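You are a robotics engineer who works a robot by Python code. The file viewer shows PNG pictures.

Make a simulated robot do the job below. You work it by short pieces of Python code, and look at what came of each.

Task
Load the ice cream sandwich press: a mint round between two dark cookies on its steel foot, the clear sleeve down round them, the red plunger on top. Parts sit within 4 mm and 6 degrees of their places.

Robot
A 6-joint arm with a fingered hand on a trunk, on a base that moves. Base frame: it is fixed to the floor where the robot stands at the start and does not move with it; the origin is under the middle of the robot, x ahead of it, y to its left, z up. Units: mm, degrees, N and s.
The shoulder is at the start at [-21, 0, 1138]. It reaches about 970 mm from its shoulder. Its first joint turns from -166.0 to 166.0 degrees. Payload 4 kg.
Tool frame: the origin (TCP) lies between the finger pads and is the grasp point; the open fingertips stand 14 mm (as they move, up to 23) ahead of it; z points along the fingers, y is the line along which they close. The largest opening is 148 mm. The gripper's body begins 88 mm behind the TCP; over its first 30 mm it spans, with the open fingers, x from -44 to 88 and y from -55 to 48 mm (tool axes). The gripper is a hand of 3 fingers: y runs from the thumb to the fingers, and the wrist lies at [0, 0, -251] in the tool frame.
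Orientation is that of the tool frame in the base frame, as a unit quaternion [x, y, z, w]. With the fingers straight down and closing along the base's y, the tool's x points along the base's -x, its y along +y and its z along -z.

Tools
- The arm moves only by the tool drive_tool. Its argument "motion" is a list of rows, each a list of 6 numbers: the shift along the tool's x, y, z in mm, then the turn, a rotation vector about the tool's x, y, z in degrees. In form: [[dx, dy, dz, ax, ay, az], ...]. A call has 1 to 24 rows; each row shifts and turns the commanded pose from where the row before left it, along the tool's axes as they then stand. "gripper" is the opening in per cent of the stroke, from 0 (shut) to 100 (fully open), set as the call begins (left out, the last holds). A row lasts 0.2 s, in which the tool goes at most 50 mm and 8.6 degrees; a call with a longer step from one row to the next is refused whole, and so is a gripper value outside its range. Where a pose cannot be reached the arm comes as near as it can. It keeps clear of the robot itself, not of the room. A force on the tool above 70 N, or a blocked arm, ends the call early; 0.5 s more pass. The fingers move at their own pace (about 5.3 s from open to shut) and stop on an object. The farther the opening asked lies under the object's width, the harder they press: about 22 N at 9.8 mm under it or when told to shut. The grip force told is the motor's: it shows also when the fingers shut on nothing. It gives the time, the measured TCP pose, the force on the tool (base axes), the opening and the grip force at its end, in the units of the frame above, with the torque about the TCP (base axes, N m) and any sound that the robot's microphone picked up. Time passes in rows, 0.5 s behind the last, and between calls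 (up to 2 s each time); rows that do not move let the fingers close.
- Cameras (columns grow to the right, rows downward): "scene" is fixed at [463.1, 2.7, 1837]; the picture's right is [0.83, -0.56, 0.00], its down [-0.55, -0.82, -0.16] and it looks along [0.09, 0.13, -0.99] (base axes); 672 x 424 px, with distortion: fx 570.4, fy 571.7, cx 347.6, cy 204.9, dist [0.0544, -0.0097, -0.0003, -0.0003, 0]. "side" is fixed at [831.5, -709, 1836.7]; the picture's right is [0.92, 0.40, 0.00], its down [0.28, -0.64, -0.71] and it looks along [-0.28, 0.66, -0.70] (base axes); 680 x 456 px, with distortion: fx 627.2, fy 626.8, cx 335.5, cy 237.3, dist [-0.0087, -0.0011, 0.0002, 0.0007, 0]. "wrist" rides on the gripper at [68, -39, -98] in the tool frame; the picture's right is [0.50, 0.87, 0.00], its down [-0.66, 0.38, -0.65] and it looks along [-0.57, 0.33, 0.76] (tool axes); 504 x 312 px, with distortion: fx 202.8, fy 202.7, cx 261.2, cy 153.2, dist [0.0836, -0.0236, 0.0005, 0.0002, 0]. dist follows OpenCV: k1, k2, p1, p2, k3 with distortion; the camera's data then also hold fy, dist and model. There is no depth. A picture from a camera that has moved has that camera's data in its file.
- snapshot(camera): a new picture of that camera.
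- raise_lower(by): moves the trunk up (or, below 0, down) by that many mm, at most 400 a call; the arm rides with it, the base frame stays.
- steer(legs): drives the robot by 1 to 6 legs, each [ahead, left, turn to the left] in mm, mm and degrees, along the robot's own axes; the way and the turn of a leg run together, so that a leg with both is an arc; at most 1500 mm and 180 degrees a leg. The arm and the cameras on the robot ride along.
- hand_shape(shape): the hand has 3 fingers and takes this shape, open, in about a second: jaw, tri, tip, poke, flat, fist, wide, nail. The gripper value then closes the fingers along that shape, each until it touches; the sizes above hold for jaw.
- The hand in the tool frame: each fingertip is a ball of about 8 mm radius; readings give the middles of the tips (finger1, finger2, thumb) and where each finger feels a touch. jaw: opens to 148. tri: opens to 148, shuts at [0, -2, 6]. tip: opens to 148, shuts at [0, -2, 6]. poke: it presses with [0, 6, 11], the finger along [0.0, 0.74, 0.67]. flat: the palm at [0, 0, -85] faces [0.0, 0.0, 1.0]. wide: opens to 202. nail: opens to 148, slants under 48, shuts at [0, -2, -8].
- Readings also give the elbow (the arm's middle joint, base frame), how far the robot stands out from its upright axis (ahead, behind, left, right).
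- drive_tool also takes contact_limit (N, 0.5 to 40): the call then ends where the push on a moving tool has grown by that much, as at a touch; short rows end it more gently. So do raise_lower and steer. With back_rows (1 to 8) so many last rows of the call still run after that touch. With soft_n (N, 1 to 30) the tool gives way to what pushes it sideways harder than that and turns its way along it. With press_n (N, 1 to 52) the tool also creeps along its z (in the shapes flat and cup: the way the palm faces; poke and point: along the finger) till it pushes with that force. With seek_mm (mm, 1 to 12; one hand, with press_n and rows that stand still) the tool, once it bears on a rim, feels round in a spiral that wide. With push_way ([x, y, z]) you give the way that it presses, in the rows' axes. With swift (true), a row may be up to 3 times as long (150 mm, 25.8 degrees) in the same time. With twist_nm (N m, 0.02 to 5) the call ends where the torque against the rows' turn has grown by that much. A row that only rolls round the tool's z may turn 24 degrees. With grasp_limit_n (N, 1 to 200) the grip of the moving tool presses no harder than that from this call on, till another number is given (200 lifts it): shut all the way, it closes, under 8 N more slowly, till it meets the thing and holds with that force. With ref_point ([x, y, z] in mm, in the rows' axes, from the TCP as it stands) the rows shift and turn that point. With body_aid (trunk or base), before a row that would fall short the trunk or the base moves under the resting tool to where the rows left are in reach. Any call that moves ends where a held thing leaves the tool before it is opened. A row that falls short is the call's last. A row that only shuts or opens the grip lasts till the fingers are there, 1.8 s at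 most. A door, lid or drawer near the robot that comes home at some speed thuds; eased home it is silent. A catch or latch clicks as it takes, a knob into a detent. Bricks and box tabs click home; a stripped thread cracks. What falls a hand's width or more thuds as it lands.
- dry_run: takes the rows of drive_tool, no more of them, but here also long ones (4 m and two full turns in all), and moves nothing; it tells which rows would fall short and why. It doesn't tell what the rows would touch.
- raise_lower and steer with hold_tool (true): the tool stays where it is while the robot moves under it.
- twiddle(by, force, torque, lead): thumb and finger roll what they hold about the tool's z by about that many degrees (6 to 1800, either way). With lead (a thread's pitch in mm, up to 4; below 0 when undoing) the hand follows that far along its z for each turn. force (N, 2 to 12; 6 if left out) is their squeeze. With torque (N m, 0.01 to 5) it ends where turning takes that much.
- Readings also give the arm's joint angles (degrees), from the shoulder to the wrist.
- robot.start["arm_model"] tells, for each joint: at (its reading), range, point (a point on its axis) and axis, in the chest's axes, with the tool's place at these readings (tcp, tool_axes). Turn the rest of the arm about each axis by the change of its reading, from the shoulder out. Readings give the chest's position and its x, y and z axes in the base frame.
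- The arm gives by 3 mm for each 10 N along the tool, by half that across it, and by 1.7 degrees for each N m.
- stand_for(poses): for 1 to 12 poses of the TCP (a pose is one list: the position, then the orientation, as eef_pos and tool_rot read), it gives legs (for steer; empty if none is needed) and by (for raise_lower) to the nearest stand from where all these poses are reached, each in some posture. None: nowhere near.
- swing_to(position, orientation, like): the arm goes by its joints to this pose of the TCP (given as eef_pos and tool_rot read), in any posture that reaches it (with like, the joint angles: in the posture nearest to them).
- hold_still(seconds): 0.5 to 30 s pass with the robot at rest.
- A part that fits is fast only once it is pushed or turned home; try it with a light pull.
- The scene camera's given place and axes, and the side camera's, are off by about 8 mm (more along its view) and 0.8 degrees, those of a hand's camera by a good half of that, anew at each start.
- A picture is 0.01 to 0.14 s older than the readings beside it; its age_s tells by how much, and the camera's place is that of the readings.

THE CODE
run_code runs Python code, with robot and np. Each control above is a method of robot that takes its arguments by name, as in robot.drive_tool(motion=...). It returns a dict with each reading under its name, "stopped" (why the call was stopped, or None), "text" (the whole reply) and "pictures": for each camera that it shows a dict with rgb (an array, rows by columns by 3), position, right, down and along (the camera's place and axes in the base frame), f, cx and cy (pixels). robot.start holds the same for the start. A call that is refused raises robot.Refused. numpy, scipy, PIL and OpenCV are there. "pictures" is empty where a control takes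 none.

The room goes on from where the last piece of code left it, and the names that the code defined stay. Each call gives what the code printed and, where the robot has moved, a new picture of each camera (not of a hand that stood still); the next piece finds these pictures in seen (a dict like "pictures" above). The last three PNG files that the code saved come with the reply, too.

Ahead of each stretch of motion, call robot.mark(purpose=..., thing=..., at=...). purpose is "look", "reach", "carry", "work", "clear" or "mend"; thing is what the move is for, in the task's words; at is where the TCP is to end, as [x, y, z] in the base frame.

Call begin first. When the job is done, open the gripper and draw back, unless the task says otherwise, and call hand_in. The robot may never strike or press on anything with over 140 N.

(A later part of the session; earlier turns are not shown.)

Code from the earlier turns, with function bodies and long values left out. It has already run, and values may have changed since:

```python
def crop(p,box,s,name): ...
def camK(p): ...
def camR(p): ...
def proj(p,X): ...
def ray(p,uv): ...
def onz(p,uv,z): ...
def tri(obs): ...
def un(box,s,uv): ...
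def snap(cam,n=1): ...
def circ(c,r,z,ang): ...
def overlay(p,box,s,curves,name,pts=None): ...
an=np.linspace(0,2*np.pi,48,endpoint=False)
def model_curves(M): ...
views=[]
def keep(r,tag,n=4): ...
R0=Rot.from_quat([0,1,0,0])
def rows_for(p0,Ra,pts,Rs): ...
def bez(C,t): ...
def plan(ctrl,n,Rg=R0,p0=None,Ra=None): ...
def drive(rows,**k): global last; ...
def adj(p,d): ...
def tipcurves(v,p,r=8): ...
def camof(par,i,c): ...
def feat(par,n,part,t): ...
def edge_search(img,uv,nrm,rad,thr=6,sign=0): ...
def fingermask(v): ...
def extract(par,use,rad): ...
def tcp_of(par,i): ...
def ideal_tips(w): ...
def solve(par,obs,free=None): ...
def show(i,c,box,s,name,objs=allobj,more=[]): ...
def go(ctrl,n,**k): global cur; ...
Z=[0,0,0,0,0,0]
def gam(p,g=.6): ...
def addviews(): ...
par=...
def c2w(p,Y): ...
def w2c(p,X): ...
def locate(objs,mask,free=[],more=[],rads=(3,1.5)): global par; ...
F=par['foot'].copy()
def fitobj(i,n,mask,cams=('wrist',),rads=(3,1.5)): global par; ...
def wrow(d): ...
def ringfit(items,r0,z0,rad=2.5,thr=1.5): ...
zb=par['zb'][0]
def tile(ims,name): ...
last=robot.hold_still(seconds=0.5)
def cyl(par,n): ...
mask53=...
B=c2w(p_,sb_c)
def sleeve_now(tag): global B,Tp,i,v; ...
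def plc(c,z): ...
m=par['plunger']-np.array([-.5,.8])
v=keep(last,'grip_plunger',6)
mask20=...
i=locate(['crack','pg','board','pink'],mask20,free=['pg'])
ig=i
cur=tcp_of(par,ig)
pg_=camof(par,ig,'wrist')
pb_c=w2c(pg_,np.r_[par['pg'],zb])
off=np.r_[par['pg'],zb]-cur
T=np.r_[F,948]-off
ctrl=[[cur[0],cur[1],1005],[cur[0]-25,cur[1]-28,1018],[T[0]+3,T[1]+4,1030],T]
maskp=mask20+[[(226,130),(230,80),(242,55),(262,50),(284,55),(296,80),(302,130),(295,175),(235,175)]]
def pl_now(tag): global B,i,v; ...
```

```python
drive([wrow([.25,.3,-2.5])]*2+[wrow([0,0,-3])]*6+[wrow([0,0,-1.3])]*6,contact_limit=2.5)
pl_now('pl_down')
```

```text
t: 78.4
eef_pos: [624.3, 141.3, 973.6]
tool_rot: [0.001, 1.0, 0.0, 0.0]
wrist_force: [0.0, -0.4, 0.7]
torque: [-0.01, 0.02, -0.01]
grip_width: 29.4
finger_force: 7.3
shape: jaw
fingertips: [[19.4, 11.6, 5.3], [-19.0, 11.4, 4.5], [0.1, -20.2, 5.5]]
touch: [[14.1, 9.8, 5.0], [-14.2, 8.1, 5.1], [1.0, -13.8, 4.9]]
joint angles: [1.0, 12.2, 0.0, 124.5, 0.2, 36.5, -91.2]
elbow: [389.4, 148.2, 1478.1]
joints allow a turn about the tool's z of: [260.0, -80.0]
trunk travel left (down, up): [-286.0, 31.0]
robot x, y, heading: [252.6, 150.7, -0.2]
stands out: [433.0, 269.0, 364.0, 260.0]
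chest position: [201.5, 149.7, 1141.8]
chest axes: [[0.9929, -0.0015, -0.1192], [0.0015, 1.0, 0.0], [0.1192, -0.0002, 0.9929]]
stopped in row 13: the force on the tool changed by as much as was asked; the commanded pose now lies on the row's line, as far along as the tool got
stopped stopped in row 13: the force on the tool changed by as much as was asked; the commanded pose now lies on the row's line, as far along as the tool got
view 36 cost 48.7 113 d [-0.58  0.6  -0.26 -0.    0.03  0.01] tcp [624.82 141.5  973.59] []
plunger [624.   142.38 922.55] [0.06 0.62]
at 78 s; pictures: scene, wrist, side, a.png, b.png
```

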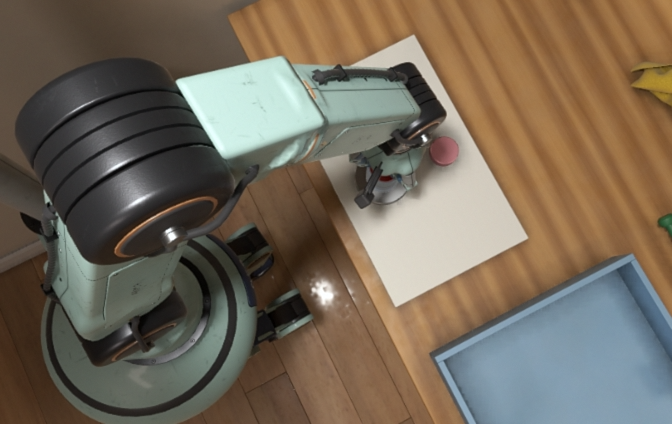

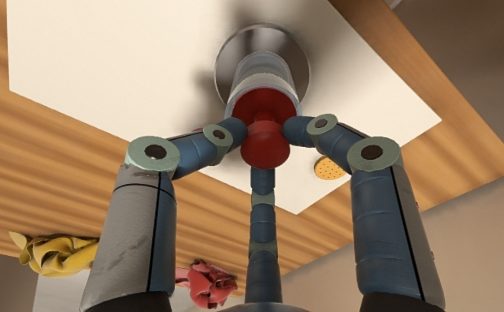

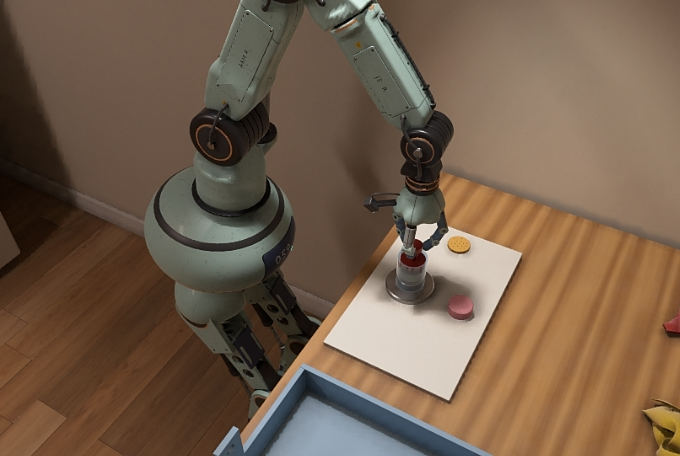

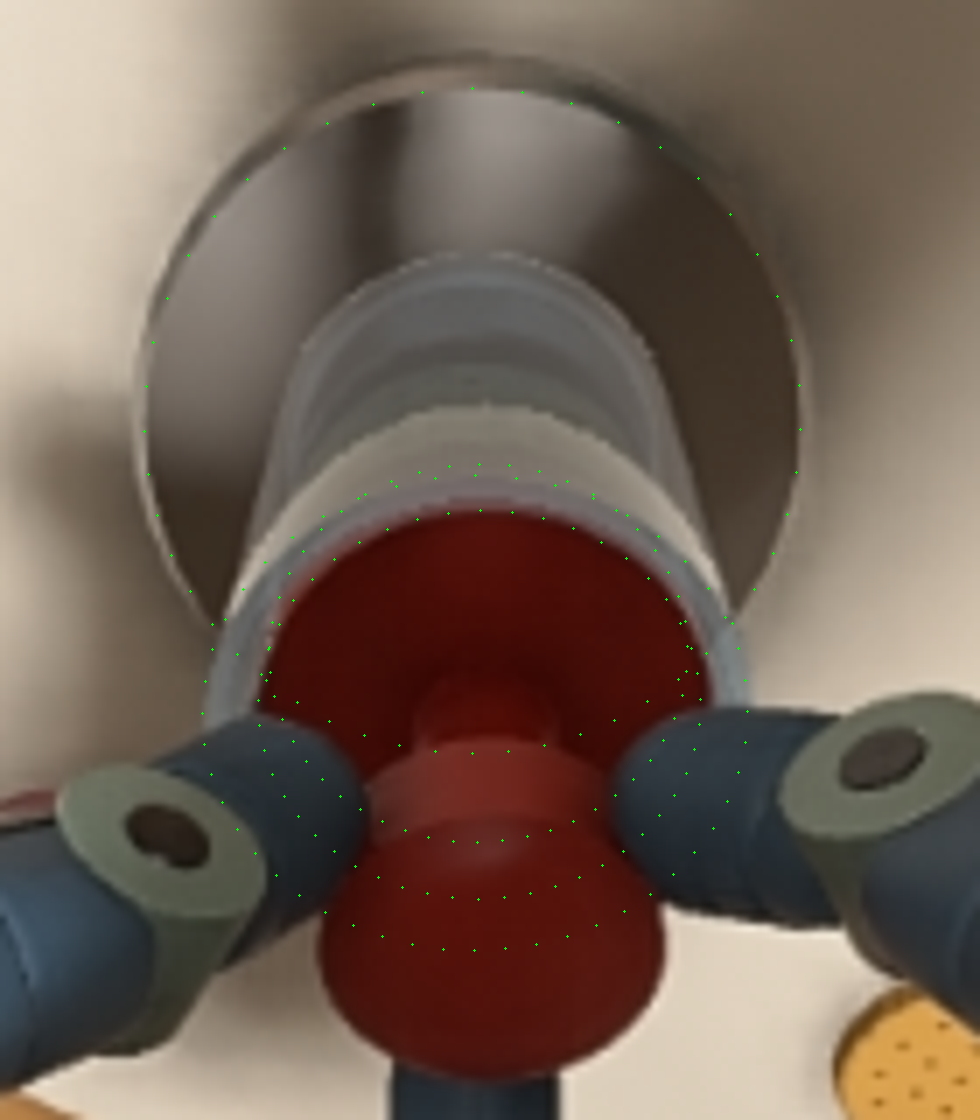

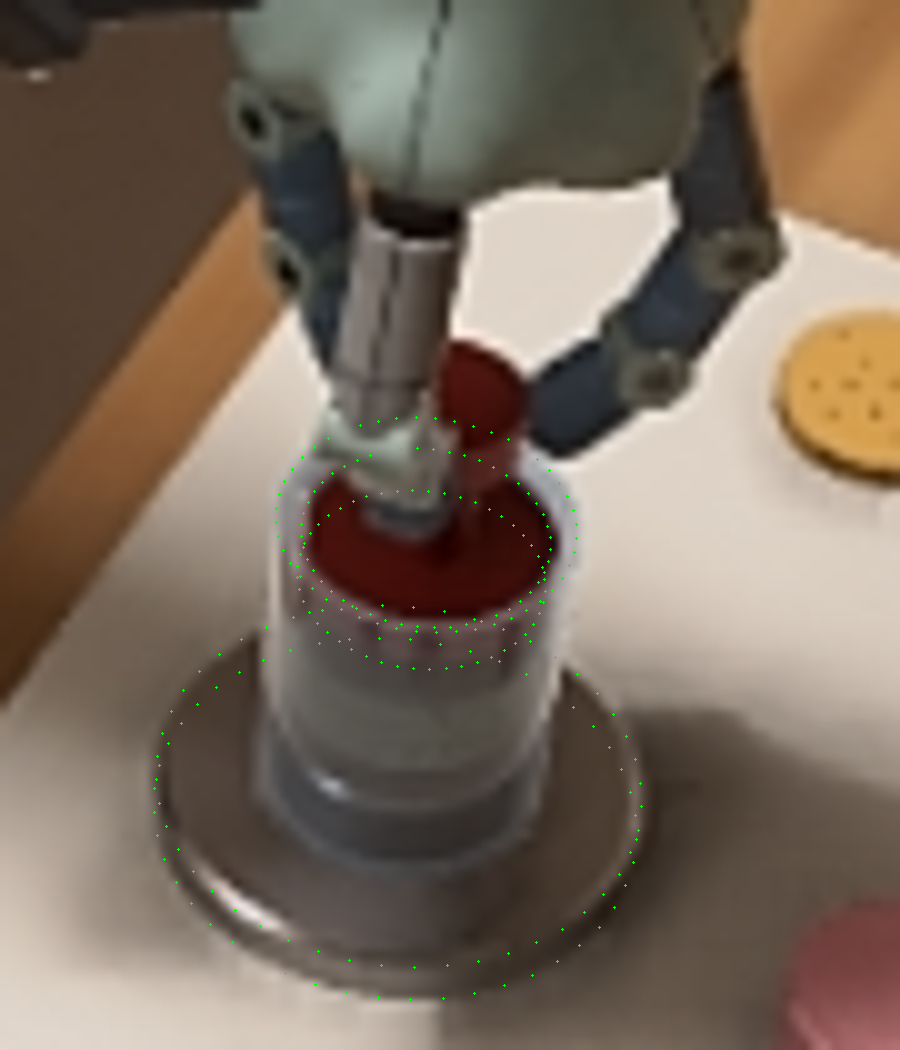

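```python
cur=tcp_of(par,len(views)-1);E=[570,250,1100]
robot.mark(purpose="clear",thing="red plunger",at=E)
rows,pts=plan([[cur[0],cur[1],1050],[cur[0],cur[1],1085],E],10,p0=cur,Ra=R0)
drive([Z]*4+rows,gripper=80)
v=keep(last,'end',8);addviews();i=len(views)-1
cs=plc(F,922)[1:]+[circ(F,29.56,zb+86.6,an),circ(F,29.56,zb+12.3,an)]
show(i,'side',(370,205,480,330),8,'a.png',['fb','pink','crack'],more=cs)
crop(v['side'],(370,215,455,315),11,'b.png')
show(i,'scene',(340,125,470,215),8,'c.png',['fb','pink'],more=cs)
```

```text
t: 83.1
eef_pos: [567.2, 251.4, 1099.0]
tool_rot: [0.001, 1.0, -0.001, 0.0]
wrist_force: [-1.0, -1.1, 0.3]
torque: [-0.02, 0.0, -0.04]
grip_width: 117.7
finger_force: 0.2
shape: jaw
fingertips: [[58.1, 32.8, 5.7], [-58.2, 33.2, 6.3], [0.8, -67.6, 5.0]]
joint angles: [-18.5, -5.6, 0.0, 123.1, -2.7, 56.0, -70.1]
elbow: [279.3, 153.5, 1515.6]
joints allow a turn about the tool's z of: [240.0, -100.0]
trunk travel left (down, up): [-286.0, 31.0]
robot x, y, heading: [252.6, 150.7, -0.2]
stands out: [392.0, 269.0, 364.0, 260.0]
chest position: [201.6, 149.6, 1141.8]
chest axes: [[0.9929, -0.0015, -0.1192], [0.0015, 1.0, 0.0], [0.1192, -0.0002, 0.9929]]
stopped None
at 83 s; pictures: scene, wrist, side, a.png, b.png, c.png
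```

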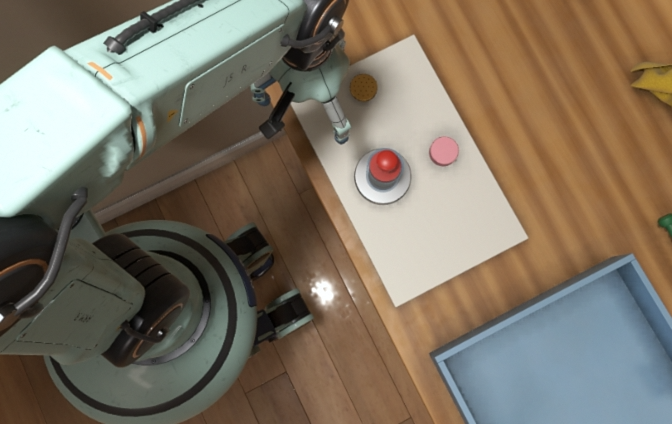

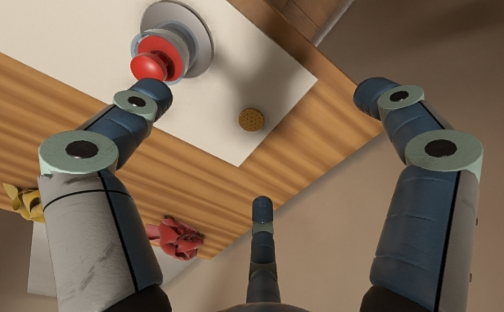

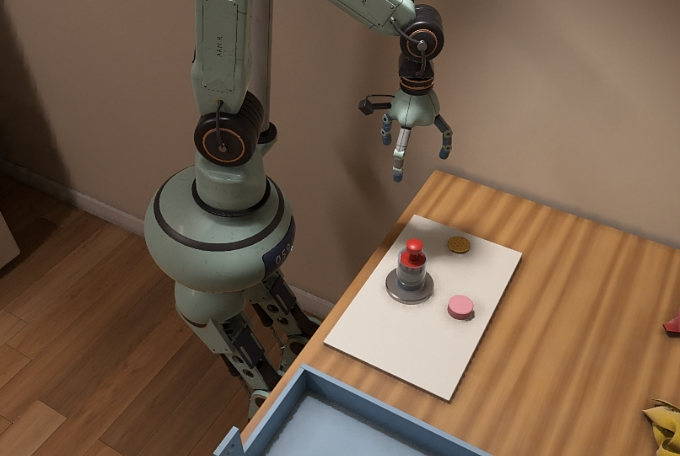

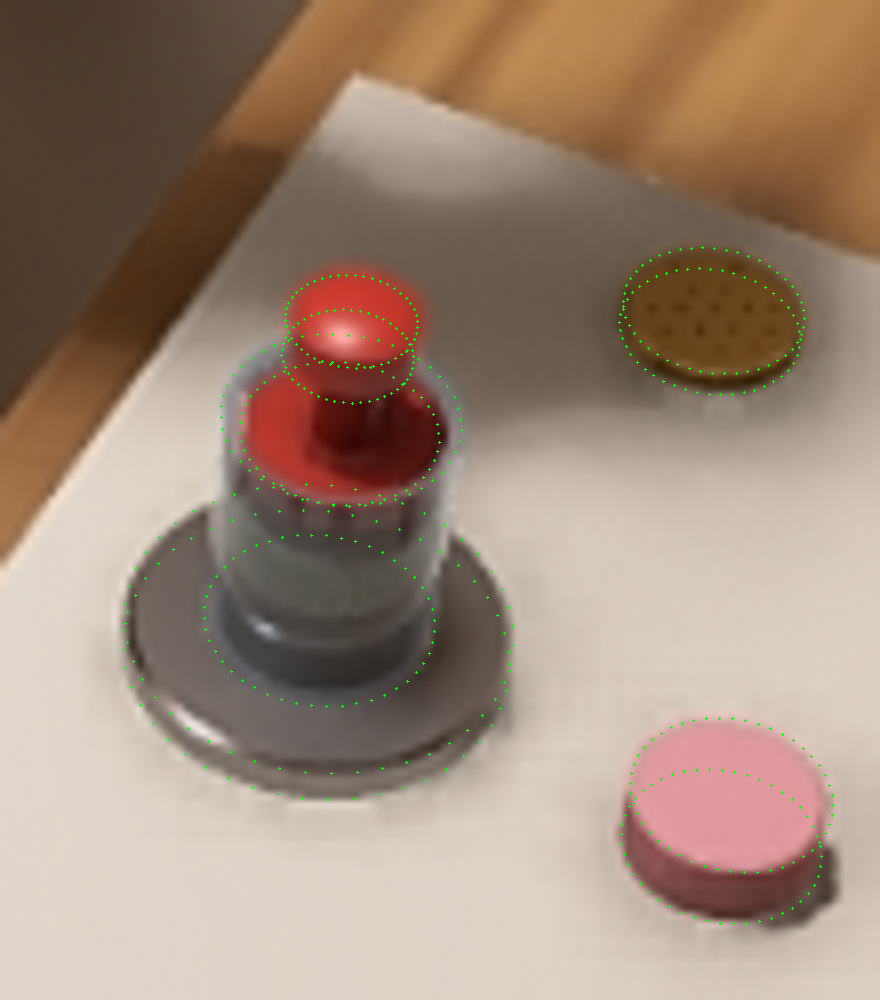

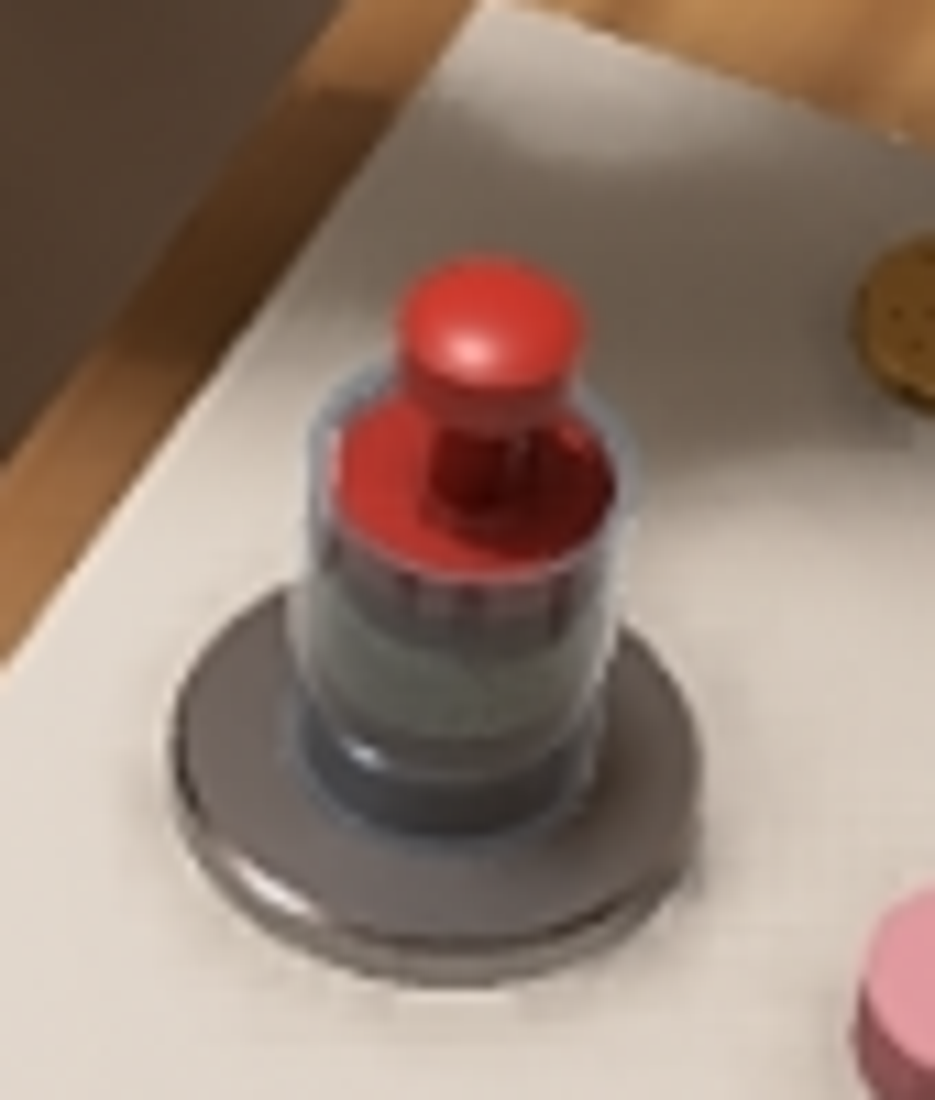

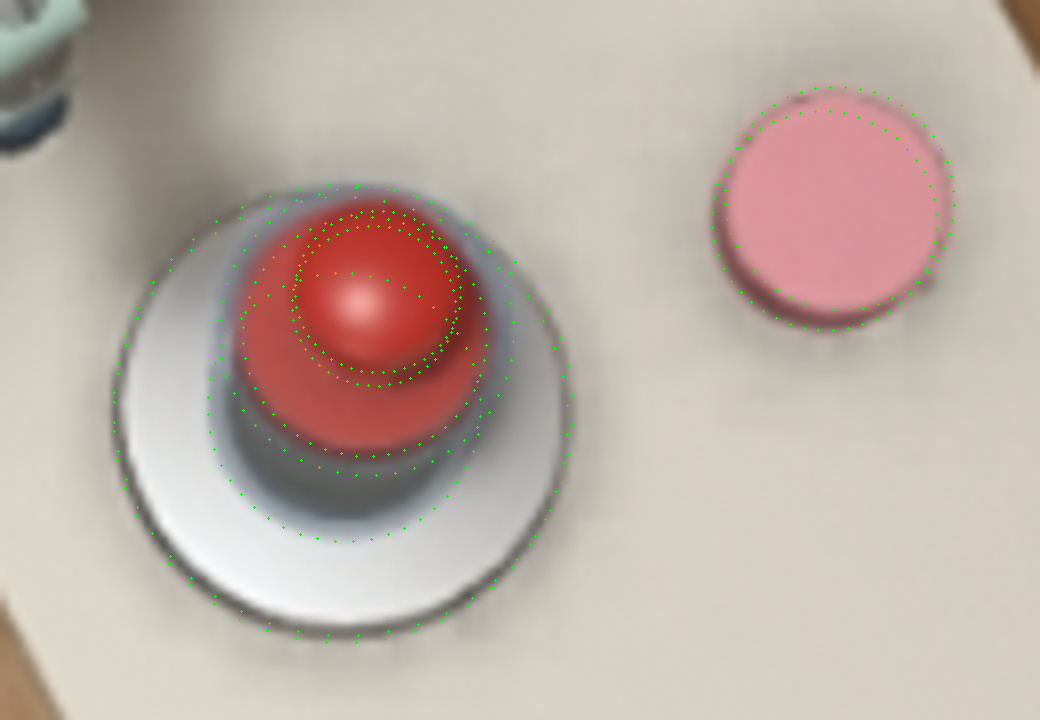

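Request:
hand_in()

```text
Handed in.
```

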